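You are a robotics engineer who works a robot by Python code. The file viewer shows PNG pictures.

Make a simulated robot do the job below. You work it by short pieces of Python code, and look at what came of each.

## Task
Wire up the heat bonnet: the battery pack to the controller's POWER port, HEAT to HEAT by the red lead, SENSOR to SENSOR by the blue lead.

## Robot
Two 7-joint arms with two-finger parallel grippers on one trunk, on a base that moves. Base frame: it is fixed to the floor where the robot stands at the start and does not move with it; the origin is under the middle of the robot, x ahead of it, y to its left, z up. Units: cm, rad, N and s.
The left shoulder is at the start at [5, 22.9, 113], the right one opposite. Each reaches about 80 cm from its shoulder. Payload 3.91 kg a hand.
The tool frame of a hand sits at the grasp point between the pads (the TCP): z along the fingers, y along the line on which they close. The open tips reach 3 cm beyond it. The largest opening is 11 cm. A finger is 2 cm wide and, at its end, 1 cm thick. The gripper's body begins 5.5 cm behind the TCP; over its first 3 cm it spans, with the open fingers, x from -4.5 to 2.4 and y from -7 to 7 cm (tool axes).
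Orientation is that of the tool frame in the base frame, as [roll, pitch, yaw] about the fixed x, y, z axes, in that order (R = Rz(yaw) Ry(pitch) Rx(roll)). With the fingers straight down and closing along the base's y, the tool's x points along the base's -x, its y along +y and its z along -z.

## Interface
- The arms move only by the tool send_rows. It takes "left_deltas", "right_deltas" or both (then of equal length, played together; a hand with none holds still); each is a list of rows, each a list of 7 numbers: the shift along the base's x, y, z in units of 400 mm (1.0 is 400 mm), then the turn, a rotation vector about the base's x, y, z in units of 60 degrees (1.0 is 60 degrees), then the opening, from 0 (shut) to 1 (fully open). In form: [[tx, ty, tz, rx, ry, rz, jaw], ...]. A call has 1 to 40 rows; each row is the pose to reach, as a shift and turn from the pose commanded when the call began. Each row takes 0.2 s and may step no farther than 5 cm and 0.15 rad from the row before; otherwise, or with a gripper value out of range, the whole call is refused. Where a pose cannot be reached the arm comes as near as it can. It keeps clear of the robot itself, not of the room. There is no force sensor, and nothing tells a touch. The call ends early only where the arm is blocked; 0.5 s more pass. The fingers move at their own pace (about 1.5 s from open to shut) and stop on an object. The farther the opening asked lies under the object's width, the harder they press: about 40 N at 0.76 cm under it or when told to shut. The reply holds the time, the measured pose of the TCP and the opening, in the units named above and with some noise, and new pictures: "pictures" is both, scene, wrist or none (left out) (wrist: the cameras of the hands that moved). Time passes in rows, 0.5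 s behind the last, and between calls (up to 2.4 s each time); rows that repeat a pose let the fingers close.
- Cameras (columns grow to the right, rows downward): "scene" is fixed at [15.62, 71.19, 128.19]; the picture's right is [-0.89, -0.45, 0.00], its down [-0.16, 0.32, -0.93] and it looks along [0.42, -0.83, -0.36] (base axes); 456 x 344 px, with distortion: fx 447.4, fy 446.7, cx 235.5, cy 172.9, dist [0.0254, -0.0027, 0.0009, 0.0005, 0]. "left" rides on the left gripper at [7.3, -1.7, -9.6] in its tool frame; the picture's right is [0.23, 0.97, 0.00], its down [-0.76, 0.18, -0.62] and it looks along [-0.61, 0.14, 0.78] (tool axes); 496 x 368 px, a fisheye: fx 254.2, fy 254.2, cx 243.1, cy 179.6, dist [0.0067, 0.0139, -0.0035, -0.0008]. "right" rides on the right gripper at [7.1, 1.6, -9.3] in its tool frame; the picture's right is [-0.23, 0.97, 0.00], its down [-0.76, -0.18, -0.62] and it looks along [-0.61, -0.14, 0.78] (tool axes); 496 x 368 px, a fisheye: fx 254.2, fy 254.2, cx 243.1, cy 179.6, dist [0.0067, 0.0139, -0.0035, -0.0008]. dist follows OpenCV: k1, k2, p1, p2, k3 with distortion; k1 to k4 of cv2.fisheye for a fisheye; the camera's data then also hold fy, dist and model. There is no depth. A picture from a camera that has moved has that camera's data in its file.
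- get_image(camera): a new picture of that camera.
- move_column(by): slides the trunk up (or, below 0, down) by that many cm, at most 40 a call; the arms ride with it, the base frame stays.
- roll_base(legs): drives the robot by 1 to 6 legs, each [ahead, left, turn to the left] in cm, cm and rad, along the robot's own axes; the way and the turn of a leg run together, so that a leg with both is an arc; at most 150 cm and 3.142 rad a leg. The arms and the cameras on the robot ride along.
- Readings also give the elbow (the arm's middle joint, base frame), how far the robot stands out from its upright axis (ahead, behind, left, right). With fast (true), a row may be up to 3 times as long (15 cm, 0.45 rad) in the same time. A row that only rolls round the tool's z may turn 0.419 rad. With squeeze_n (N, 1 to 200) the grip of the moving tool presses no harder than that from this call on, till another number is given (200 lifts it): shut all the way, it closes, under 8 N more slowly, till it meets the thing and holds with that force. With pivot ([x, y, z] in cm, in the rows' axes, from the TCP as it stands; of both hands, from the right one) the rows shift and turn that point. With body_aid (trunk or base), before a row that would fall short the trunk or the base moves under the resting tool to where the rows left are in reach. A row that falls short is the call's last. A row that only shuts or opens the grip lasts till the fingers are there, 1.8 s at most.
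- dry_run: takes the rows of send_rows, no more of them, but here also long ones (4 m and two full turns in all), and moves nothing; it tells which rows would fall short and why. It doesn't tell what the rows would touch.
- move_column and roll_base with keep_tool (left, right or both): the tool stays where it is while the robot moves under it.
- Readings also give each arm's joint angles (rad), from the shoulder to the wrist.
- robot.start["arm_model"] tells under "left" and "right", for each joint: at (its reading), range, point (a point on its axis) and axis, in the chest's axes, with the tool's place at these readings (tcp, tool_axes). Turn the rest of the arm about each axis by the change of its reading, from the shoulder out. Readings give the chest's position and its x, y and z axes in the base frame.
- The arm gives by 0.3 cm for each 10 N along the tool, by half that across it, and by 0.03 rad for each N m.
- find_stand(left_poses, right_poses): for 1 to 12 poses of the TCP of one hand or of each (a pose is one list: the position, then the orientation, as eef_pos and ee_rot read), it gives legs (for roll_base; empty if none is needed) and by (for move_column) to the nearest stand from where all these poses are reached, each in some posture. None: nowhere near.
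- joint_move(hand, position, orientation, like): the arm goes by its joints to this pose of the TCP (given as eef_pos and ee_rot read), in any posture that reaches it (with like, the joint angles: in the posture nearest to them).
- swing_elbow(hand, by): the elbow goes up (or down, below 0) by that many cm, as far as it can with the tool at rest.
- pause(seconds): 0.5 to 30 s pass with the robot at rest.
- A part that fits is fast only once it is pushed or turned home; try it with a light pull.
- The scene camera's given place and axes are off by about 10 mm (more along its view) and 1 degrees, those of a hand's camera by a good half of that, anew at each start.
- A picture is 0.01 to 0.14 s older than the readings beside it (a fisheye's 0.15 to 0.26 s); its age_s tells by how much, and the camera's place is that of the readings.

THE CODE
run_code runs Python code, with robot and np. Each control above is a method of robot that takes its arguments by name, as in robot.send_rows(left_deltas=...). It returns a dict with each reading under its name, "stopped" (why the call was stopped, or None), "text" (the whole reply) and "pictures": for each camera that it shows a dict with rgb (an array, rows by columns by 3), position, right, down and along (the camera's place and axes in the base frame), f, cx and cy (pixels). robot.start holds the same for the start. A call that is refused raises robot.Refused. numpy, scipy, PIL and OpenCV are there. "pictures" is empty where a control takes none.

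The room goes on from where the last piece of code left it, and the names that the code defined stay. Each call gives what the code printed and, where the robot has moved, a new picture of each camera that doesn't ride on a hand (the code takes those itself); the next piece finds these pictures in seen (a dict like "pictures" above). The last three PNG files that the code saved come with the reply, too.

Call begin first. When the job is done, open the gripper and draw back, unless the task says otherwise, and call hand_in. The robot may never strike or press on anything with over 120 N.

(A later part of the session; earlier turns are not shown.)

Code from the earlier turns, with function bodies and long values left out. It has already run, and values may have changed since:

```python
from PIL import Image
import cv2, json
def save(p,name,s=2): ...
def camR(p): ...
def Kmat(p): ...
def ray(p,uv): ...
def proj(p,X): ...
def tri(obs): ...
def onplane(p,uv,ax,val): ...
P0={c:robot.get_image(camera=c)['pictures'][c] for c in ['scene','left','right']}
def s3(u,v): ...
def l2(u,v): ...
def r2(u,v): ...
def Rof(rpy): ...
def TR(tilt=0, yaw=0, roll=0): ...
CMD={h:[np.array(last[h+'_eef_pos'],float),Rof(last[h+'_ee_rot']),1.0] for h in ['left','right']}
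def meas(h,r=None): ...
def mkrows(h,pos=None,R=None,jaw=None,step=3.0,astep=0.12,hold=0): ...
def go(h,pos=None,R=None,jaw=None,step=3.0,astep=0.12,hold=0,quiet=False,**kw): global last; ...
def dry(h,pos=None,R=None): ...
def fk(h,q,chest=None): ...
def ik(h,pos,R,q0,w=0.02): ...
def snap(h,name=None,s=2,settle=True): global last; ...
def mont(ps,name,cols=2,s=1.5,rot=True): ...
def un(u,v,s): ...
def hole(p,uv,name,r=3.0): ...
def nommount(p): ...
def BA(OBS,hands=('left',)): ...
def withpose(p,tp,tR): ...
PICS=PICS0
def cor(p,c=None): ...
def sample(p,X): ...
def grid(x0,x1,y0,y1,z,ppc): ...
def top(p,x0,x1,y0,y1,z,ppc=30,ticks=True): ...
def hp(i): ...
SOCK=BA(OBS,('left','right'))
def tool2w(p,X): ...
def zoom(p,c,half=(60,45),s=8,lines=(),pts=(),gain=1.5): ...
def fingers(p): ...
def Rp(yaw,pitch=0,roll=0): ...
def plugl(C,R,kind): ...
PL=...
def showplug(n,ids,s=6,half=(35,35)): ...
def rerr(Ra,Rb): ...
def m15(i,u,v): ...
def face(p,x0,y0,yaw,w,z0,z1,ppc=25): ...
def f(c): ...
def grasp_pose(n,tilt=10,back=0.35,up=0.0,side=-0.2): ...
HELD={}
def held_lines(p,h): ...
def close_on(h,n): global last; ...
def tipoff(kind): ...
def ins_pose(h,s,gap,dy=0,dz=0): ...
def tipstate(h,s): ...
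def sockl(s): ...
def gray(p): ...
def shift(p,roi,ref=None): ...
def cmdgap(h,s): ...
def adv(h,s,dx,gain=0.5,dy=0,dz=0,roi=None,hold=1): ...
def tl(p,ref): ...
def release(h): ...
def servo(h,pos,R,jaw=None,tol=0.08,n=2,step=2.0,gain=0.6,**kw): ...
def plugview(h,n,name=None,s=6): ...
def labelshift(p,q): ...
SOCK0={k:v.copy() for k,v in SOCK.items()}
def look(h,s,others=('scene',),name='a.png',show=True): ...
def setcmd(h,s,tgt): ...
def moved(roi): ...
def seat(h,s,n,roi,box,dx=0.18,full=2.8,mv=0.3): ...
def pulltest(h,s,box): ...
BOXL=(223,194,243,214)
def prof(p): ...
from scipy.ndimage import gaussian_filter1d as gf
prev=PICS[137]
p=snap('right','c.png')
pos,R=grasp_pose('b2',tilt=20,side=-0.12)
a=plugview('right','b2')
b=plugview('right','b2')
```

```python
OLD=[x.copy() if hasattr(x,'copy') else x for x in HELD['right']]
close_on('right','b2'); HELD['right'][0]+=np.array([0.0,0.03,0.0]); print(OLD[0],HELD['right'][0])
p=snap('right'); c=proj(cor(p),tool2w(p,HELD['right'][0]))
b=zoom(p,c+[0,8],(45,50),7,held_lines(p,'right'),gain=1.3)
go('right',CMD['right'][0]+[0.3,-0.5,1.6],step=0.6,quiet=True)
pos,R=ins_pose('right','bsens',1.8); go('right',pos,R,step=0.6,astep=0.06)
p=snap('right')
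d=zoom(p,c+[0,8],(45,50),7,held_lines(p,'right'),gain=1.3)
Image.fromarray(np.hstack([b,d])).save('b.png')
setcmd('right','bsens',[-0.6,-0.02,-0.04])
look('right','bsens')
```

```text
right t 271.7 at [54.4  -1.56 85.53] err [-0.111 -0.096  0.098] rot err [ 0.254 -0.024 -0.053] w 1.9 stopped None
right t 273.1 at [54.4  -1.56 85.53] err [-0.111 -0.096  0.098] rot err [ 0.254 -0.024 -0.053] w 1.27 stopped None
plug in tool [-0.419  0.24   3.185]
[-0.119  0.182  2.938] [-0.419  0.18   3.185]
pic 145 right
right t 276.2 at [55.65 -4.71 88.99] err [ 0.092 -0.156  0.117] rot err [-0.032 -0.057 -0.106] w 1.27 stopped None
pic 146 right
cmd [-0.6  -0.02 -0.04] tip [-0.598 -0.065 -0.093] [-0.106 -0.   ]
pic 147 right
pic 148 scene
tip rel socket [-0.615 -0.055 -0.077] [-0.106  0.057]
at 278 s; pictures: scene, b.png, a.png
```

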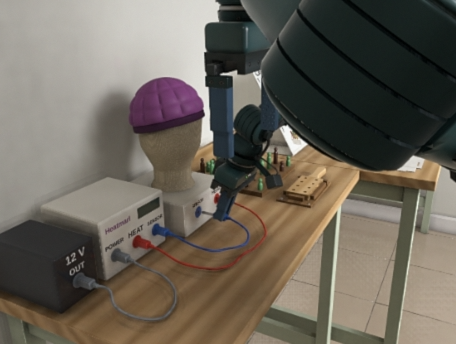

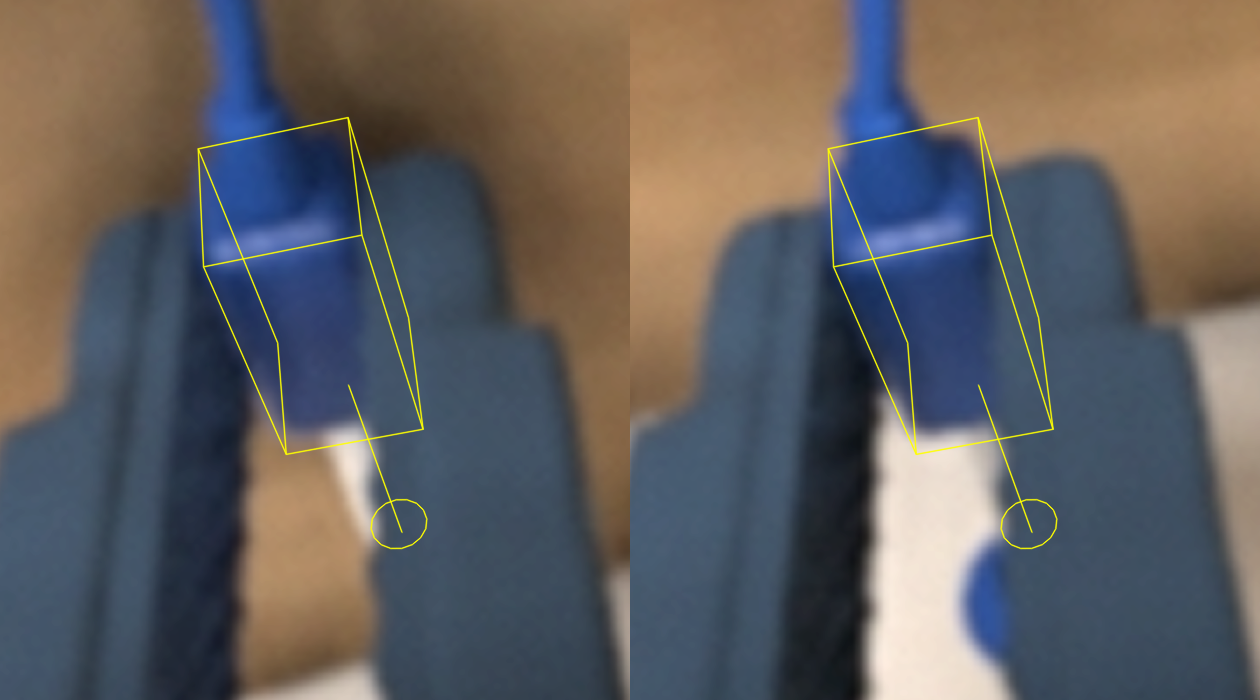

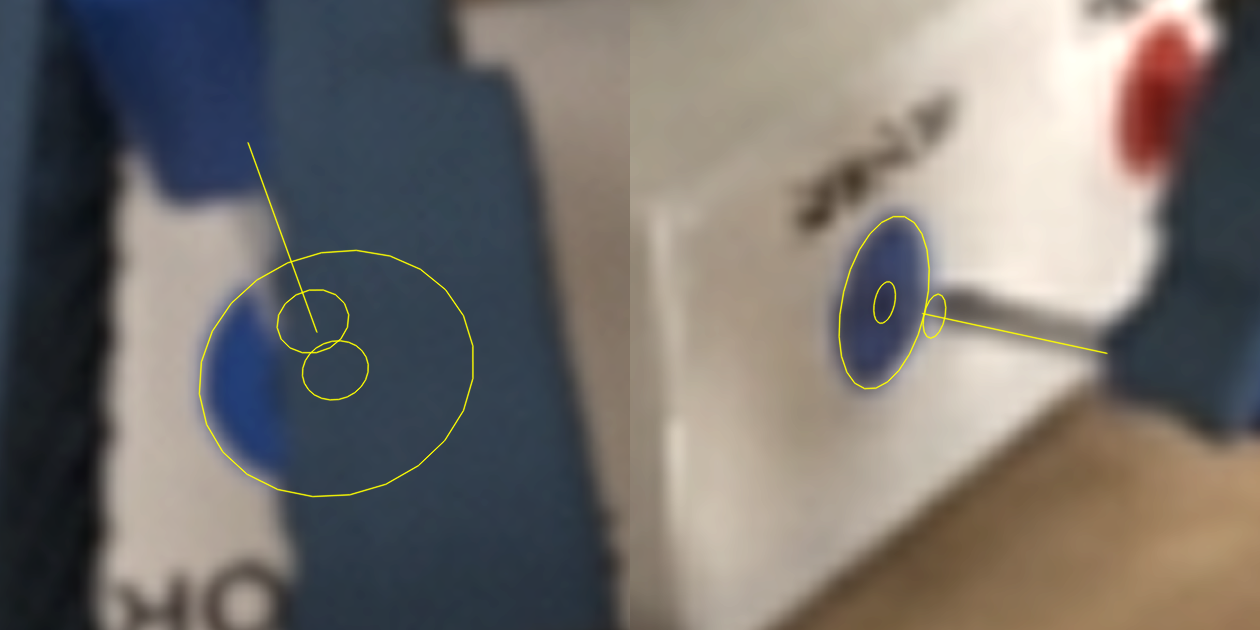

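```python
tp,tR=meas('right'); HELD['right'][0]+=tR.T@np.array([-0.08,0,0.15])
SREF=snap('scene',settle=False)
setcmd('right','bsens',[-0.5,0.05,-0.03])
setcmd('right','bsens',[-0.15,0.05,-0.03])
look('right','bsens')
look('right','bsens',name='b.png',show=False)
```

```text
pic 149 scene
cmd [-0.5   0.05 -0.03] tip [-0.605 -0.045  0.033] [-0.106  0.057]
cmd [-0.15  0.05 -0.03] tip [-0.155  0.003  0.053] [-0.106  0.057]
pic 150 right
pic 151 scene
tip rel socket [-0.145 -0.017  0.043] [-0.106  0.057]
pic 152 right
pic 153 scene
tip rel socket [-0.145 -0.017  0.043] [-0.106  0.057]
at 281 s; pictures: scene, a.png, b.png
```

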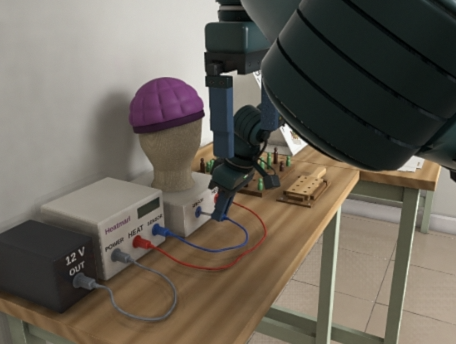

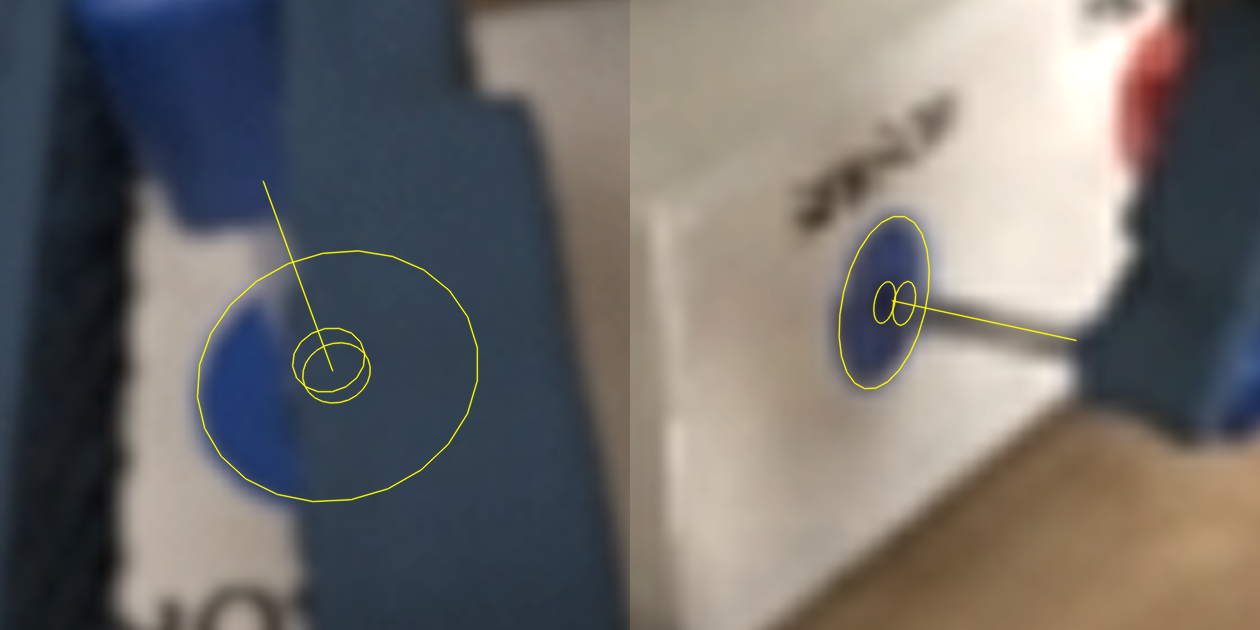

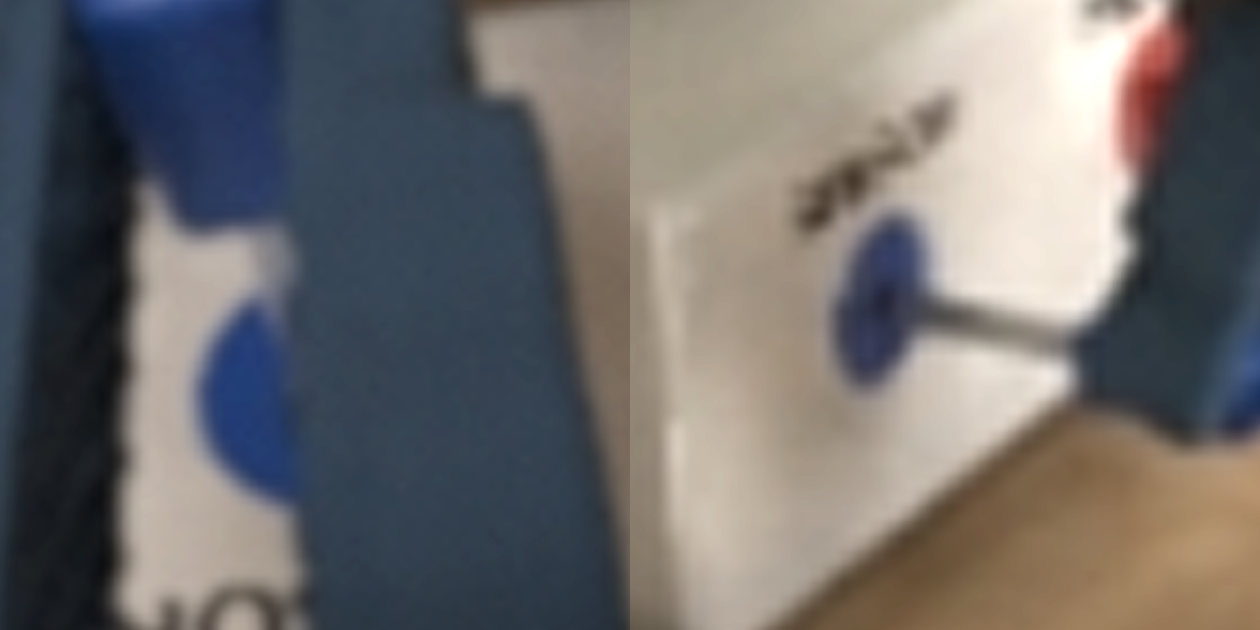

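```python
setcmd('right','bsens',[0.05,0.1,-0.01])
for i in range(4):
    adv('right','bsens',0.22,gain=0.0,roi='bon')
    if cmdgap('right','bsens')[0]-tipstate('right','bsens')[0][0]>0.5 or moved('bon')>0.3: break
look('right','bsens',name='a.png')
if cmdgap('right','bsens')[0]-tipstate('right','bsens')[0][0]<0.3:
    for i in range(6):
        adv('right','bsens',0.3,gain=0.0,roi='bon')
        if moved('bon')>0.3 or cmdgap('right','bsens')[0]-tipstate('right','bsens')[0][0]>0.55: break
    p=snap('right'); Image.fromarray(zoom(p,c+[0,20],(50,60),6,gain=1.4)).save('b.png'); print(c)
```

```text
cmd [ 0.05  0.1  -0.01] tip [0.096 0.071 0.063] [-0.106  0.057]
cmd [ 0.27  0.1  -0.01] tip [0.336 0.09  0.143] lag -0.07 ang [-0.106  0.057] w 1.25 (array([0., 0.]), 1.0)
cmd [ 0.49  0.1  -0.01] tip [0.513 0.119 0.067] lag -0.02 ang [-0.106 -0.   ] w 1.25 (array([0.01, 0.  ]), 1.0)
cmd [ 0.71  0.1  -0.01] tip [ 0.653 -0.037  0.017] lag 0.06 ang [-0.163 -0.   ] w 1.25 (array([0.02, 0.01]), 1.0)
cmd [ 0.93  0.1  -0.01] tip [0.736 0.022 0.073] lag 0.19 ang [-0.163  0.057] w 1.25 (array([0.02, 0.01]), 1.0)
pic 154 right
pic 155 scene
tip rel socket [0.736 0.022 0.063] [-0.163  0.057]
cmd [ 1.23  0.1  -0.01] tip [1.246 0.08  0.143] lag -0.02 ang [-0.202  0.057] w 1.25 (array([0.  , 0.02]), 1.0)
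cmd [ 1.53  0.1  -0.01] tip [ 1.307 -0.112  0.095] lag 0.22 ang [-0.317 -0.115] w 1.25 (array([-0.  ,  0.03]), 1.0)
cmd [ 1.83  0.1  -0.01] tip [ 1.762 -0.022  0.014] lag 0.07 ang [-0.202 -0.229] w 1.25 (array([0.  , 0.05]), 1.0)
cmd [ 2.13  0.1  -0.01] tip [1.912 0.009 0.054] lag 0.22 ang [-0.088 -0.229] w 1.25 (array([0.01, 0.04]), 0.999)
cmd [ 2.43  0.1  -0.01] tip [2.033 0.064 0.033] lag 0.40 ang [-0.366 -0.229] w 1.25 (array([0.03, 0.04]), 0.999)
cmd [ 2.73  0.1  -0.01] tip [2.413 0.079 0.053] lag 0.32 ang [-0.298 -0.229] w 1.25 (array([0.02, 0.04]), 0.999)
pic 156 right
[242.983 152.939]
at 289 s; pictures: scene, a.png, b.png
```

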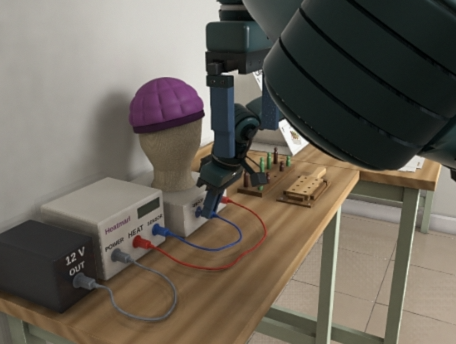

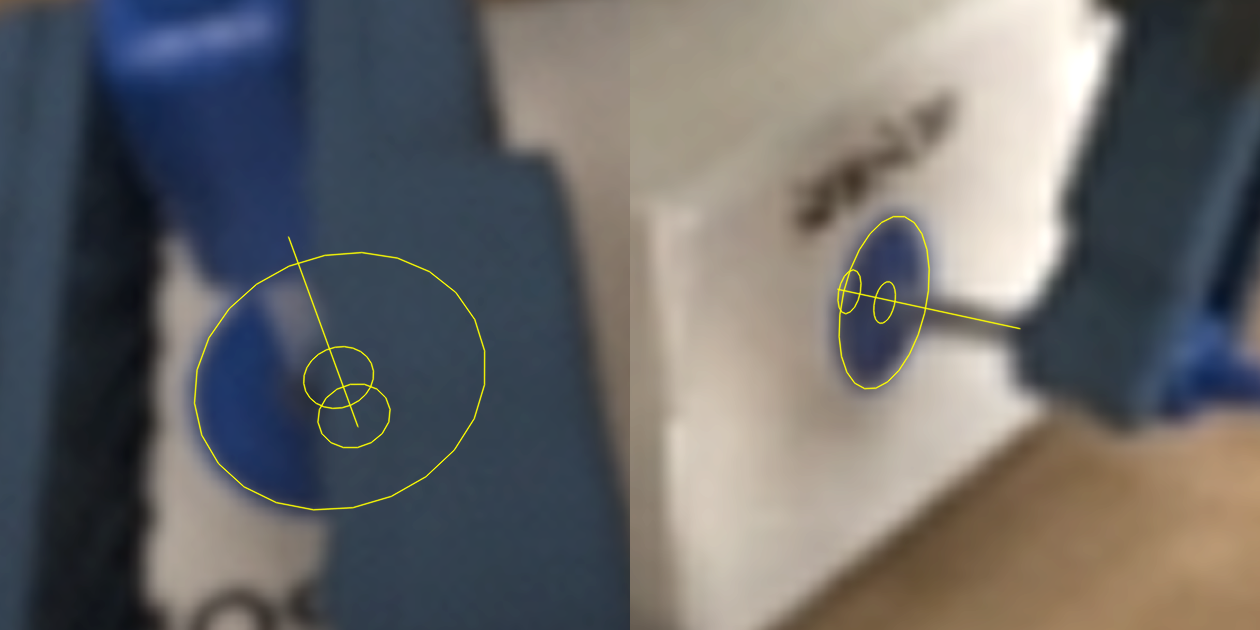

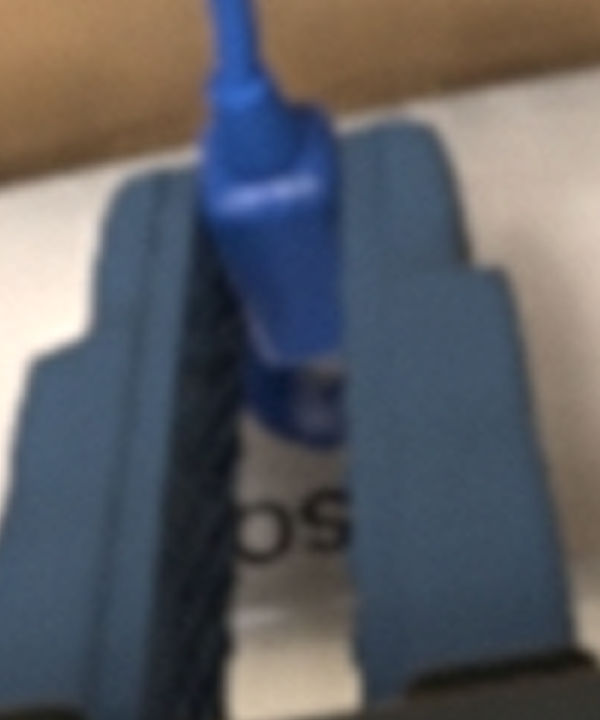

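```python
BOXR=(235,188,249,208)
seat('right','bsens',8,'bon',BOXR,dx=0.17,full=2.7)
Image.fromarray(np.hstack([zoom(PICS[i],c+[0,15],(30,45),8,gain=1.4) for i in (113,-2,-1)])).save('b.png')
```

```text
pic 157 right
cmd [ 2.9   0.1  -0.01] tip [ 2.553  0.109 -0.067] lag 0.35 ang [-0.298 -0.229] w 1.25 
pic 158 right
    label (array([-0.6 , -0.85]), 0.958) box moved 0.04 [ 2.563  0.109 -0.077]
cmd [ 3.07  0.1  -0.01] tip [ 2.551  0.064 -0.08 ] lag 0.52 ang [-0.202 -0.458] w 1.25 
pic 159 right
    label (array([-0.2 , -1.01]), 0.924) box moved 0.04 [ 2.561  0.063 -0.08 ]
cmd [ 3.24  0.1  -0.01] tip [ 2.921 -0.027  0.05 ] lag 0.32 ang [-0.088 -0.458] w 1.25 
pic 160 right
    label (array([-0.75, -1.81]), 0.946) box moved 0.05 [ 2.931 -0.027  0.04 ]
cmd [ 3.41  0.1  -0.01] tip [3.041 0.044 0.02 ] lag 0.37 ang [-0.127 -0.458] w 1.25 
pic 161 right
    label (array([-0.45, -1.08]), 0.975) box moved 0.05 [3.041 0.044 0.02 ]
cmd [ 3.58  0.1  -0.01] tip [ 3.204 -0.124 -0.125] lag 0.38 ang [-0.145 -0.802] w 1.25 
pic 162 right
    label (array([-0.88, -1.25]), 0.963) box moved 0.03 [ 3.194 -0.124 -0.125]
cmd [ 3.75  0.1  -0.01] tip [ 3.204 -0.133 -0.115] lag 0.55 ang [-0.184 -0.802] w 1.25 
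pic 163 right
    label (array([-0.07, -0.03]), 0.997) box moved 0.03 [ 3.198 -0.133 -0.127]
at stop
at 295 s; pictures: scene, b.png
```

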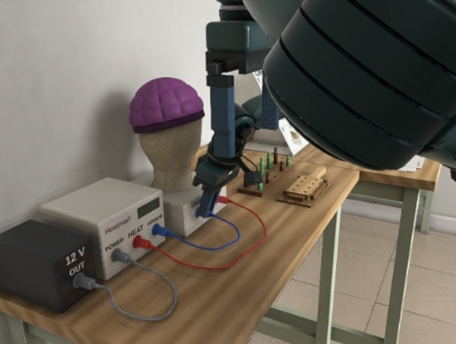

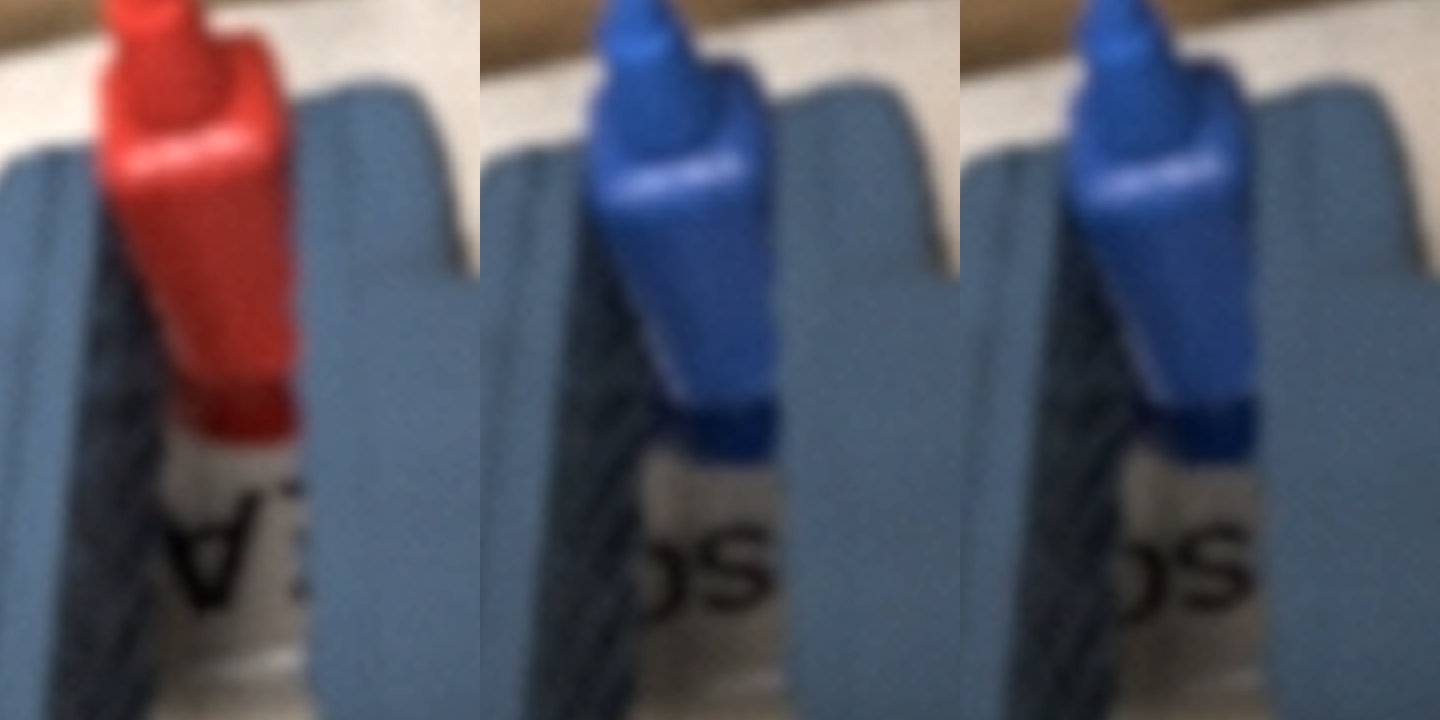

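```python
pulltest('right','bsens',BOXR)
release('right')
n0=len(PICS)
go('right',[56,-6,94],TR(12,25),jaw=1.0); snap('right')
go('right',[56,-1,95],TR(10,-10)); snap('right')
go('right',[42,-20,106],TR(10))
go('left',[52,22,100],TR(8))
go('left',[60,22,95],TR(5,-15)); snap('left')
go('left',[59,13,95],TR(5,20)); snap('left')
Image.fromarray(np.vstack([np.hstack([zoom(PICS[i],(250,190),(190,90),2,gain=1.1 if i<n0+2 else 1.7) for i in r]) for r in ((n0,n0+1),(n0+2,n0+3))])).save('a.png')
cur=dict(SOCK); cur['cheat']=SOCK0['cheat']+[0.95,-0.15,0]; cur['pow']=SOCK0['pow']+[0.85,-0.15,0]; cur['csens']=SOCK['csens']+[0.2,0,0]
def zz(i,n): return zoom(PICS[i],proj(cor(PICS[i]),cur[n]-[1,0,0]),(25,25),8,gain=1.1 if PICS[i]['hand']=='right' else 1.8)
Image.fromarray(np.vstack([np.hstack([zz(n0+2,'bat'),zz(n0+3,'pow'),zz(n0+3,'cheat')]),np.hstack([zz(n0+2,'csens'),zz(n0+1,'bsens'),zz(n0,'bheat')])])).save('b.png')
```

```text
pic 164 right
cmd [ 3.198  0.1   -0.01 ] tip [ 3.212 -0.135 -0.083] lag -0.01 ang [-0.106 -0.   ] w 1.25 
pic 165 right
    (array([0.55, 0.4 ]), 0.977)
cmd [ 2.978  0.1   -0.01 ] tip [3.206 0.136 0.064] lag -0.23 ang [-0.025  0.057] w 1.25 
pic 166 right
    (array([0.76, 0.45]), 0.977)
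cmd [ 3.548  0.1   -0.01 ] tip [3.212 0.126 0.05 ] lag 0.34 ang [-0.222 -0.458] w 1.25 
pic 167 right
    (array([0.15, 0.13]), 0.989)
cmd [ 3.228  0.1   -0.01 ] tip [3.208 0.12  0.065] lag 0.02 ang [-0.202 -0.115] w 1.25 
pic 168 right
    (array([0.57, 0.37]), 0.975)
right t 301.4 at [60.65 -4.38 88.8 ] err [-0.015  0.047  0.088] rot err [-0.032  0.115 -0.048] w 2.87 stopped None
right t 303.4 at [57.75 -4.52 93.26] err [ 0.185 -0.093  0.048] rot err [-0.032  0.    -0.048] w 2.87 stopped None
right t 304.7 at [56.04 -6.1  94.11] err [ 0.04 -0.1   0.11] rot err [0.046 0.113 0.206] w 10.99 stopped None
pic 169 right
right t 306.7 at [55.85 -1.   95.09] err [-0.15  0.    0.09] rot err [-0.038 -0.02  -0.181] w 10.99 stopped None
pic 170 right
right t 309.5 at [ 42.1  -20.35 106.17] err [ 0.1  -0.35  0.17] rot err [-0.09   0.031 -0.05 ] w 10.99 stopped None
left t 311.6 at [51.88 21.94 99.89] err [-0.12 -0.06 -0.11] rot err [-0.09   0.036 -0.161] w 11.02 stopped None
left t 312.8 at [59.94 22.03 94.91] err [-0.06  0.03 -0.09] rot err [-0.205  0.249 -0.068] w 11.02 stopped None
pic 171 left
left t 314.8 at [59.21 13.1  94.91] err [ 0.21  0.1  -0.09] rot err [-0.076  0.11   0.085] w 11.02 stopped None
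pic 172 left
at 315 s; pictures: scene, a.png, b.png
```

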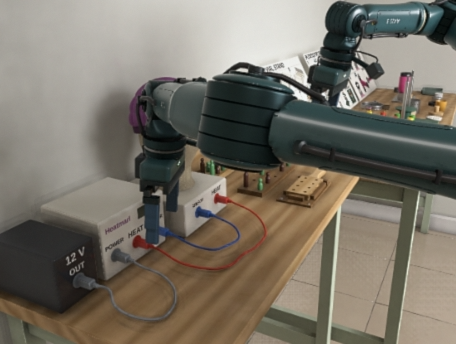

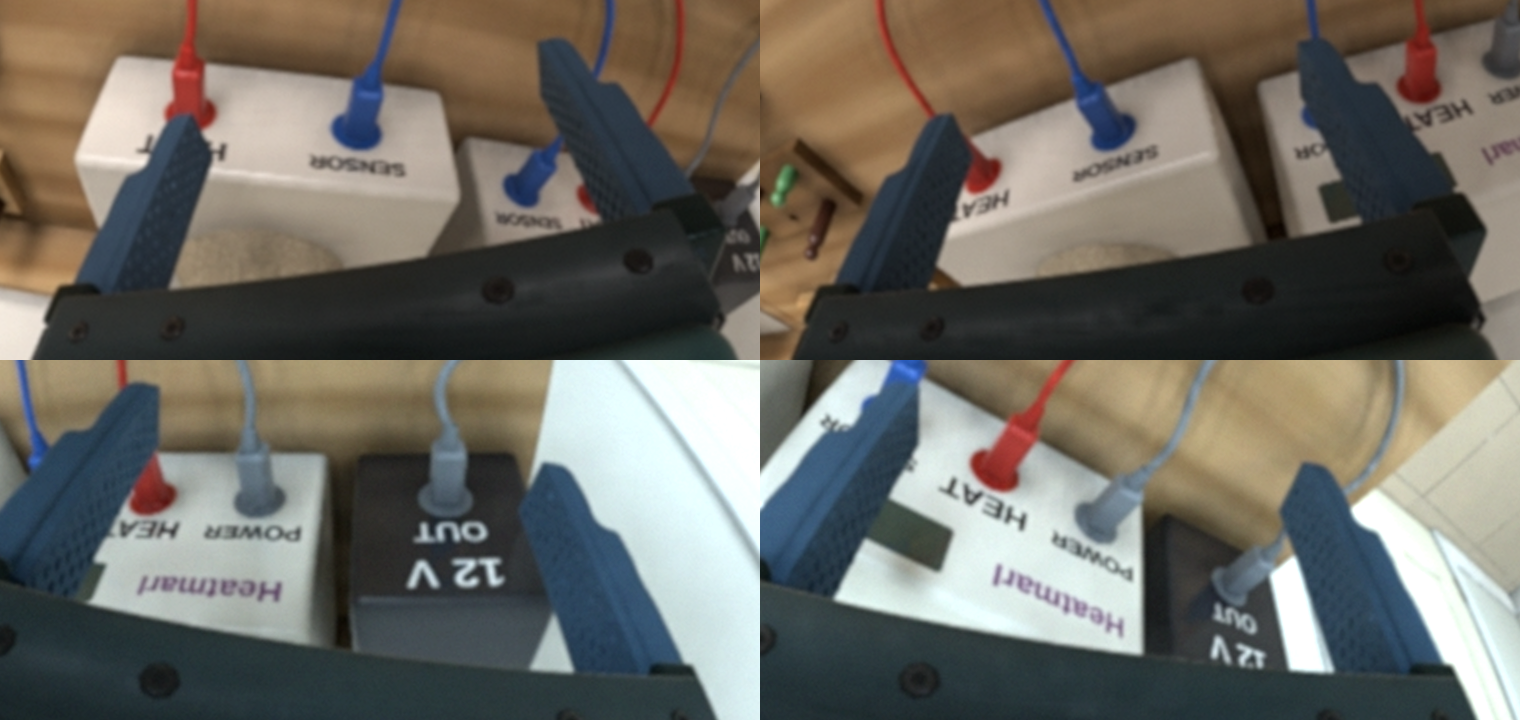

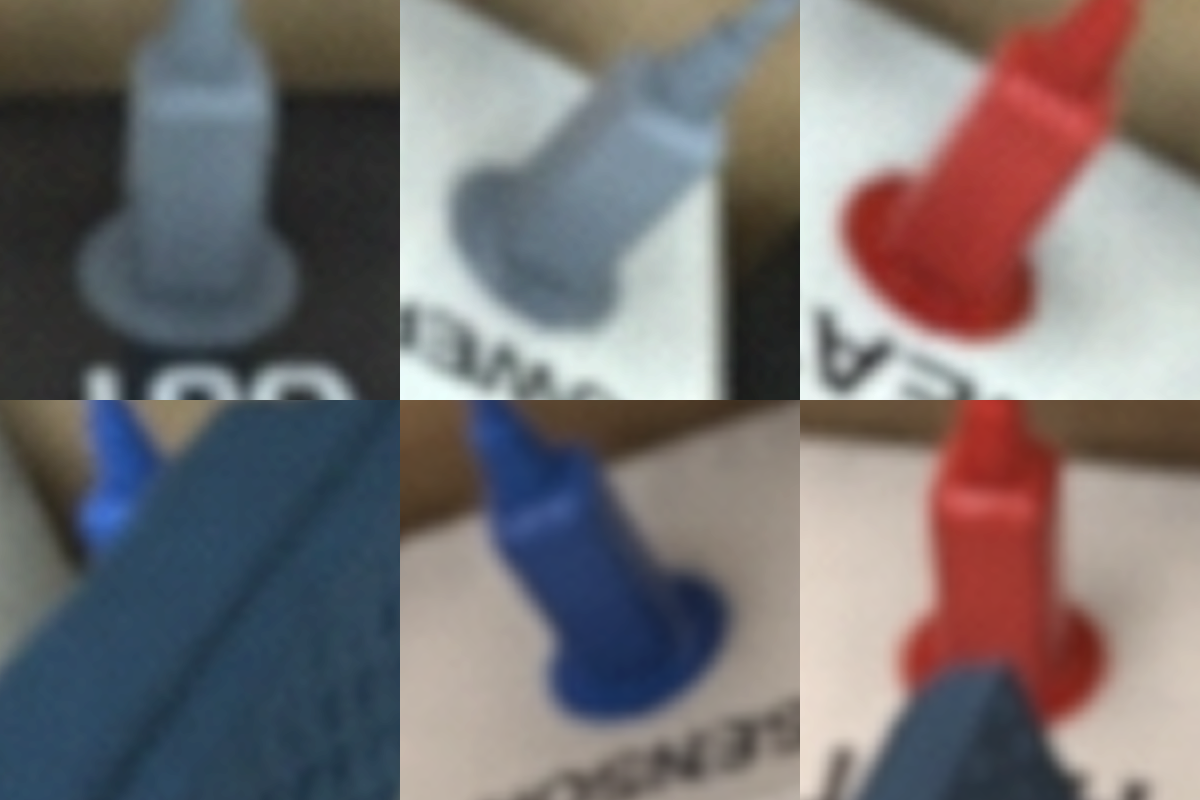

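```python
go('left',[58,9,95],TR(8,-5)); snap('left'); i=len(PICS)-1
Image.fromarray(np.hstack([zz(i,'csens'),zz(i,'cheat')])).save('b.png')
go('left',[50,16,103],TR(5),quiet=True)
go('left',[34,27,118],TR(0))
go('right',[34,-22,116],TR(0))
last=robot.pause(seconds=5)
q=snap('scene')
Image.fromarray(np.vstack([cv2.resize(np.asarray(x['rgb']).astype(np.uint8)[60:344,0:400],None,fx=2.6,fy=2.6,interpolation=cv2.INTER_CUBIC) for x in (P0['scene'],q)])).save('a.png')
print(last['text'])
```

```text
left t 316.5 at [58.21  8.95 95.02] err [ 0.21 -0.05  0.02] rot err [ 0.258 -0.044 -0.154] w 11.02 stopped None
pic 173 left
left t 320.9 at [ 34.37  27.01 118.18] err [0.37 0.01 0.18] rot err [-0.149 -0.     0.091] w 11.02 stopped None
right t 322.3 at [ 33.7  -21.91 116.05] err [-0.3   0.09  0.05] rot err [-0.091 -0.115 -0.034] w 10.99 stopped None
pic 174 scene
time_s: 327.8
left_eef_pos: [34.39, 27.01, 118.16]
left_ee_rot: [-3.139, -0.002, -3.14]
left_gripper_width: 11.02
left_joint angles: [2.328, 1.04, -1.644, 1.908, 2.155, -1.972, 0.977]
left_elbow: [17.82, 48.28, 124.68]
right_eef_pos: [33.75, -21.91, 116.01]
right_ee_rot: [-3.14, 0.002, 3.141]
right_gripper_width: 10.99
right_joint angles: [2.384, 0.934, -1.751, 1.99, -0.934, 1.812, -2.049]
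right_elbow: [19.15, -46.5, 126.75]
trunk travel left (down, up): [-34.6, 15.7]
robot x, y, heading: [0.04, 0.17, -0.003]
stands out: [39.1, 29.5, 55.0, 53.1]
chest position: [-0.11, -0.08, 112.51]
chest axes: [[1.0, 0.0, 0.0], [0.0, 1.0, 0.0], [0.0, 0.0, 1.0]]
at 328 s; pictures: scene, b.png, a.png
```

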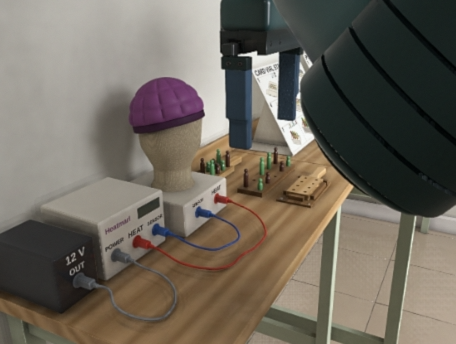

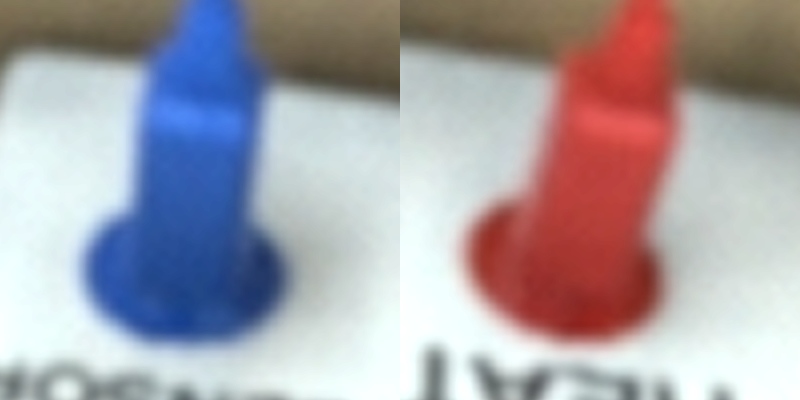

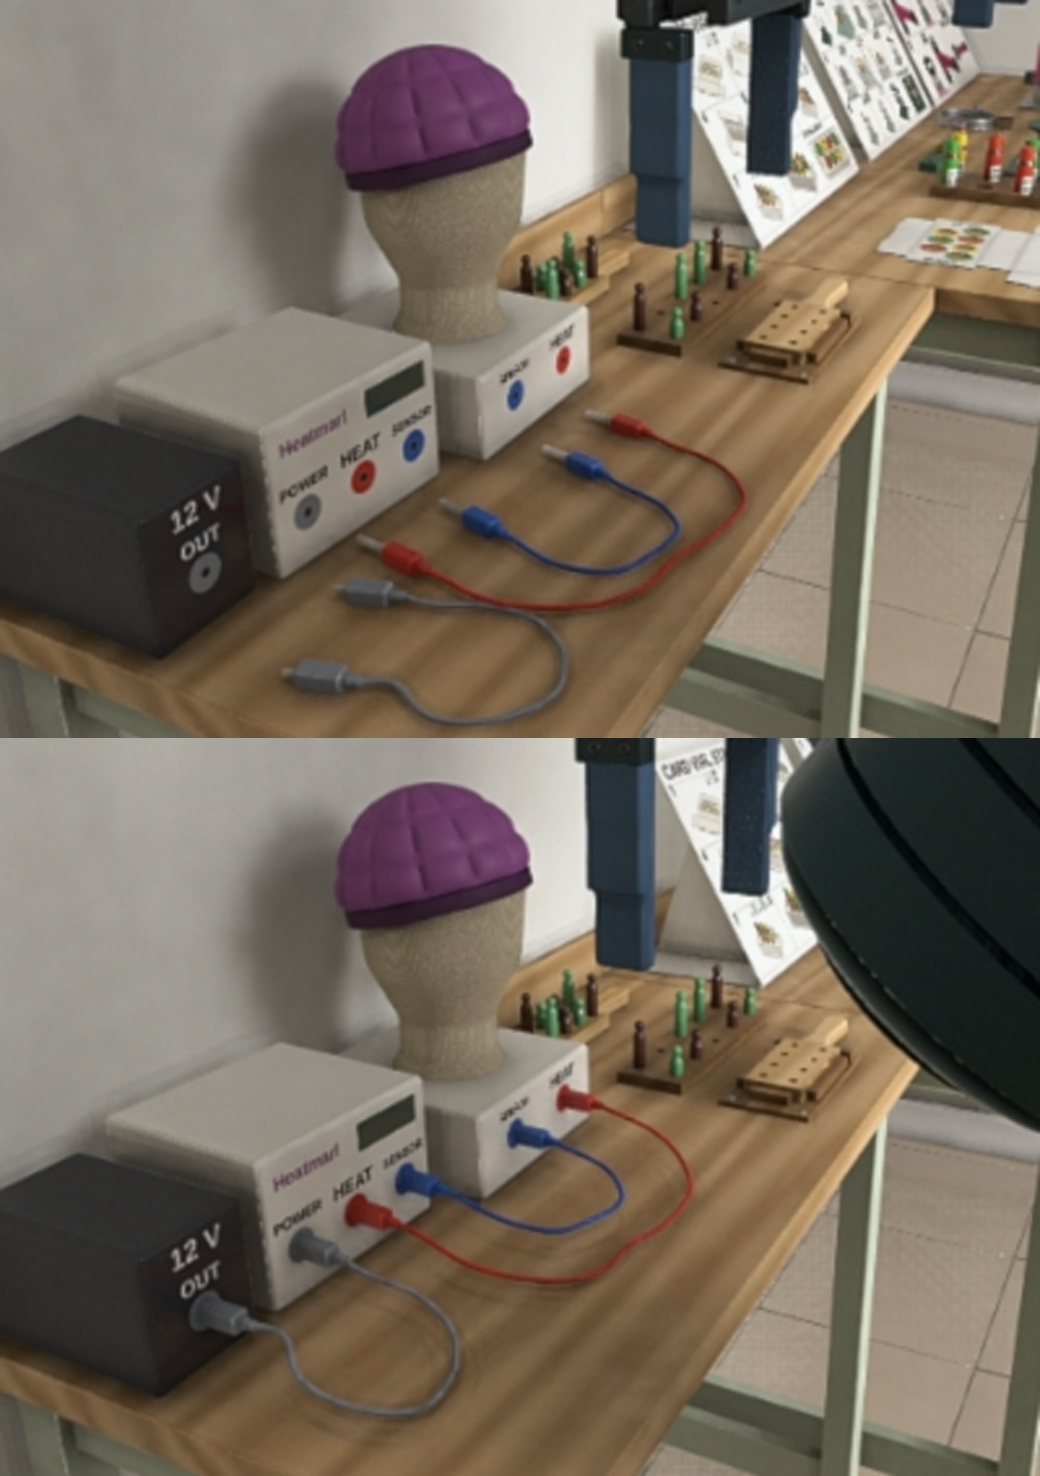

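Request:
hand_in()

```text
Handed in.
```

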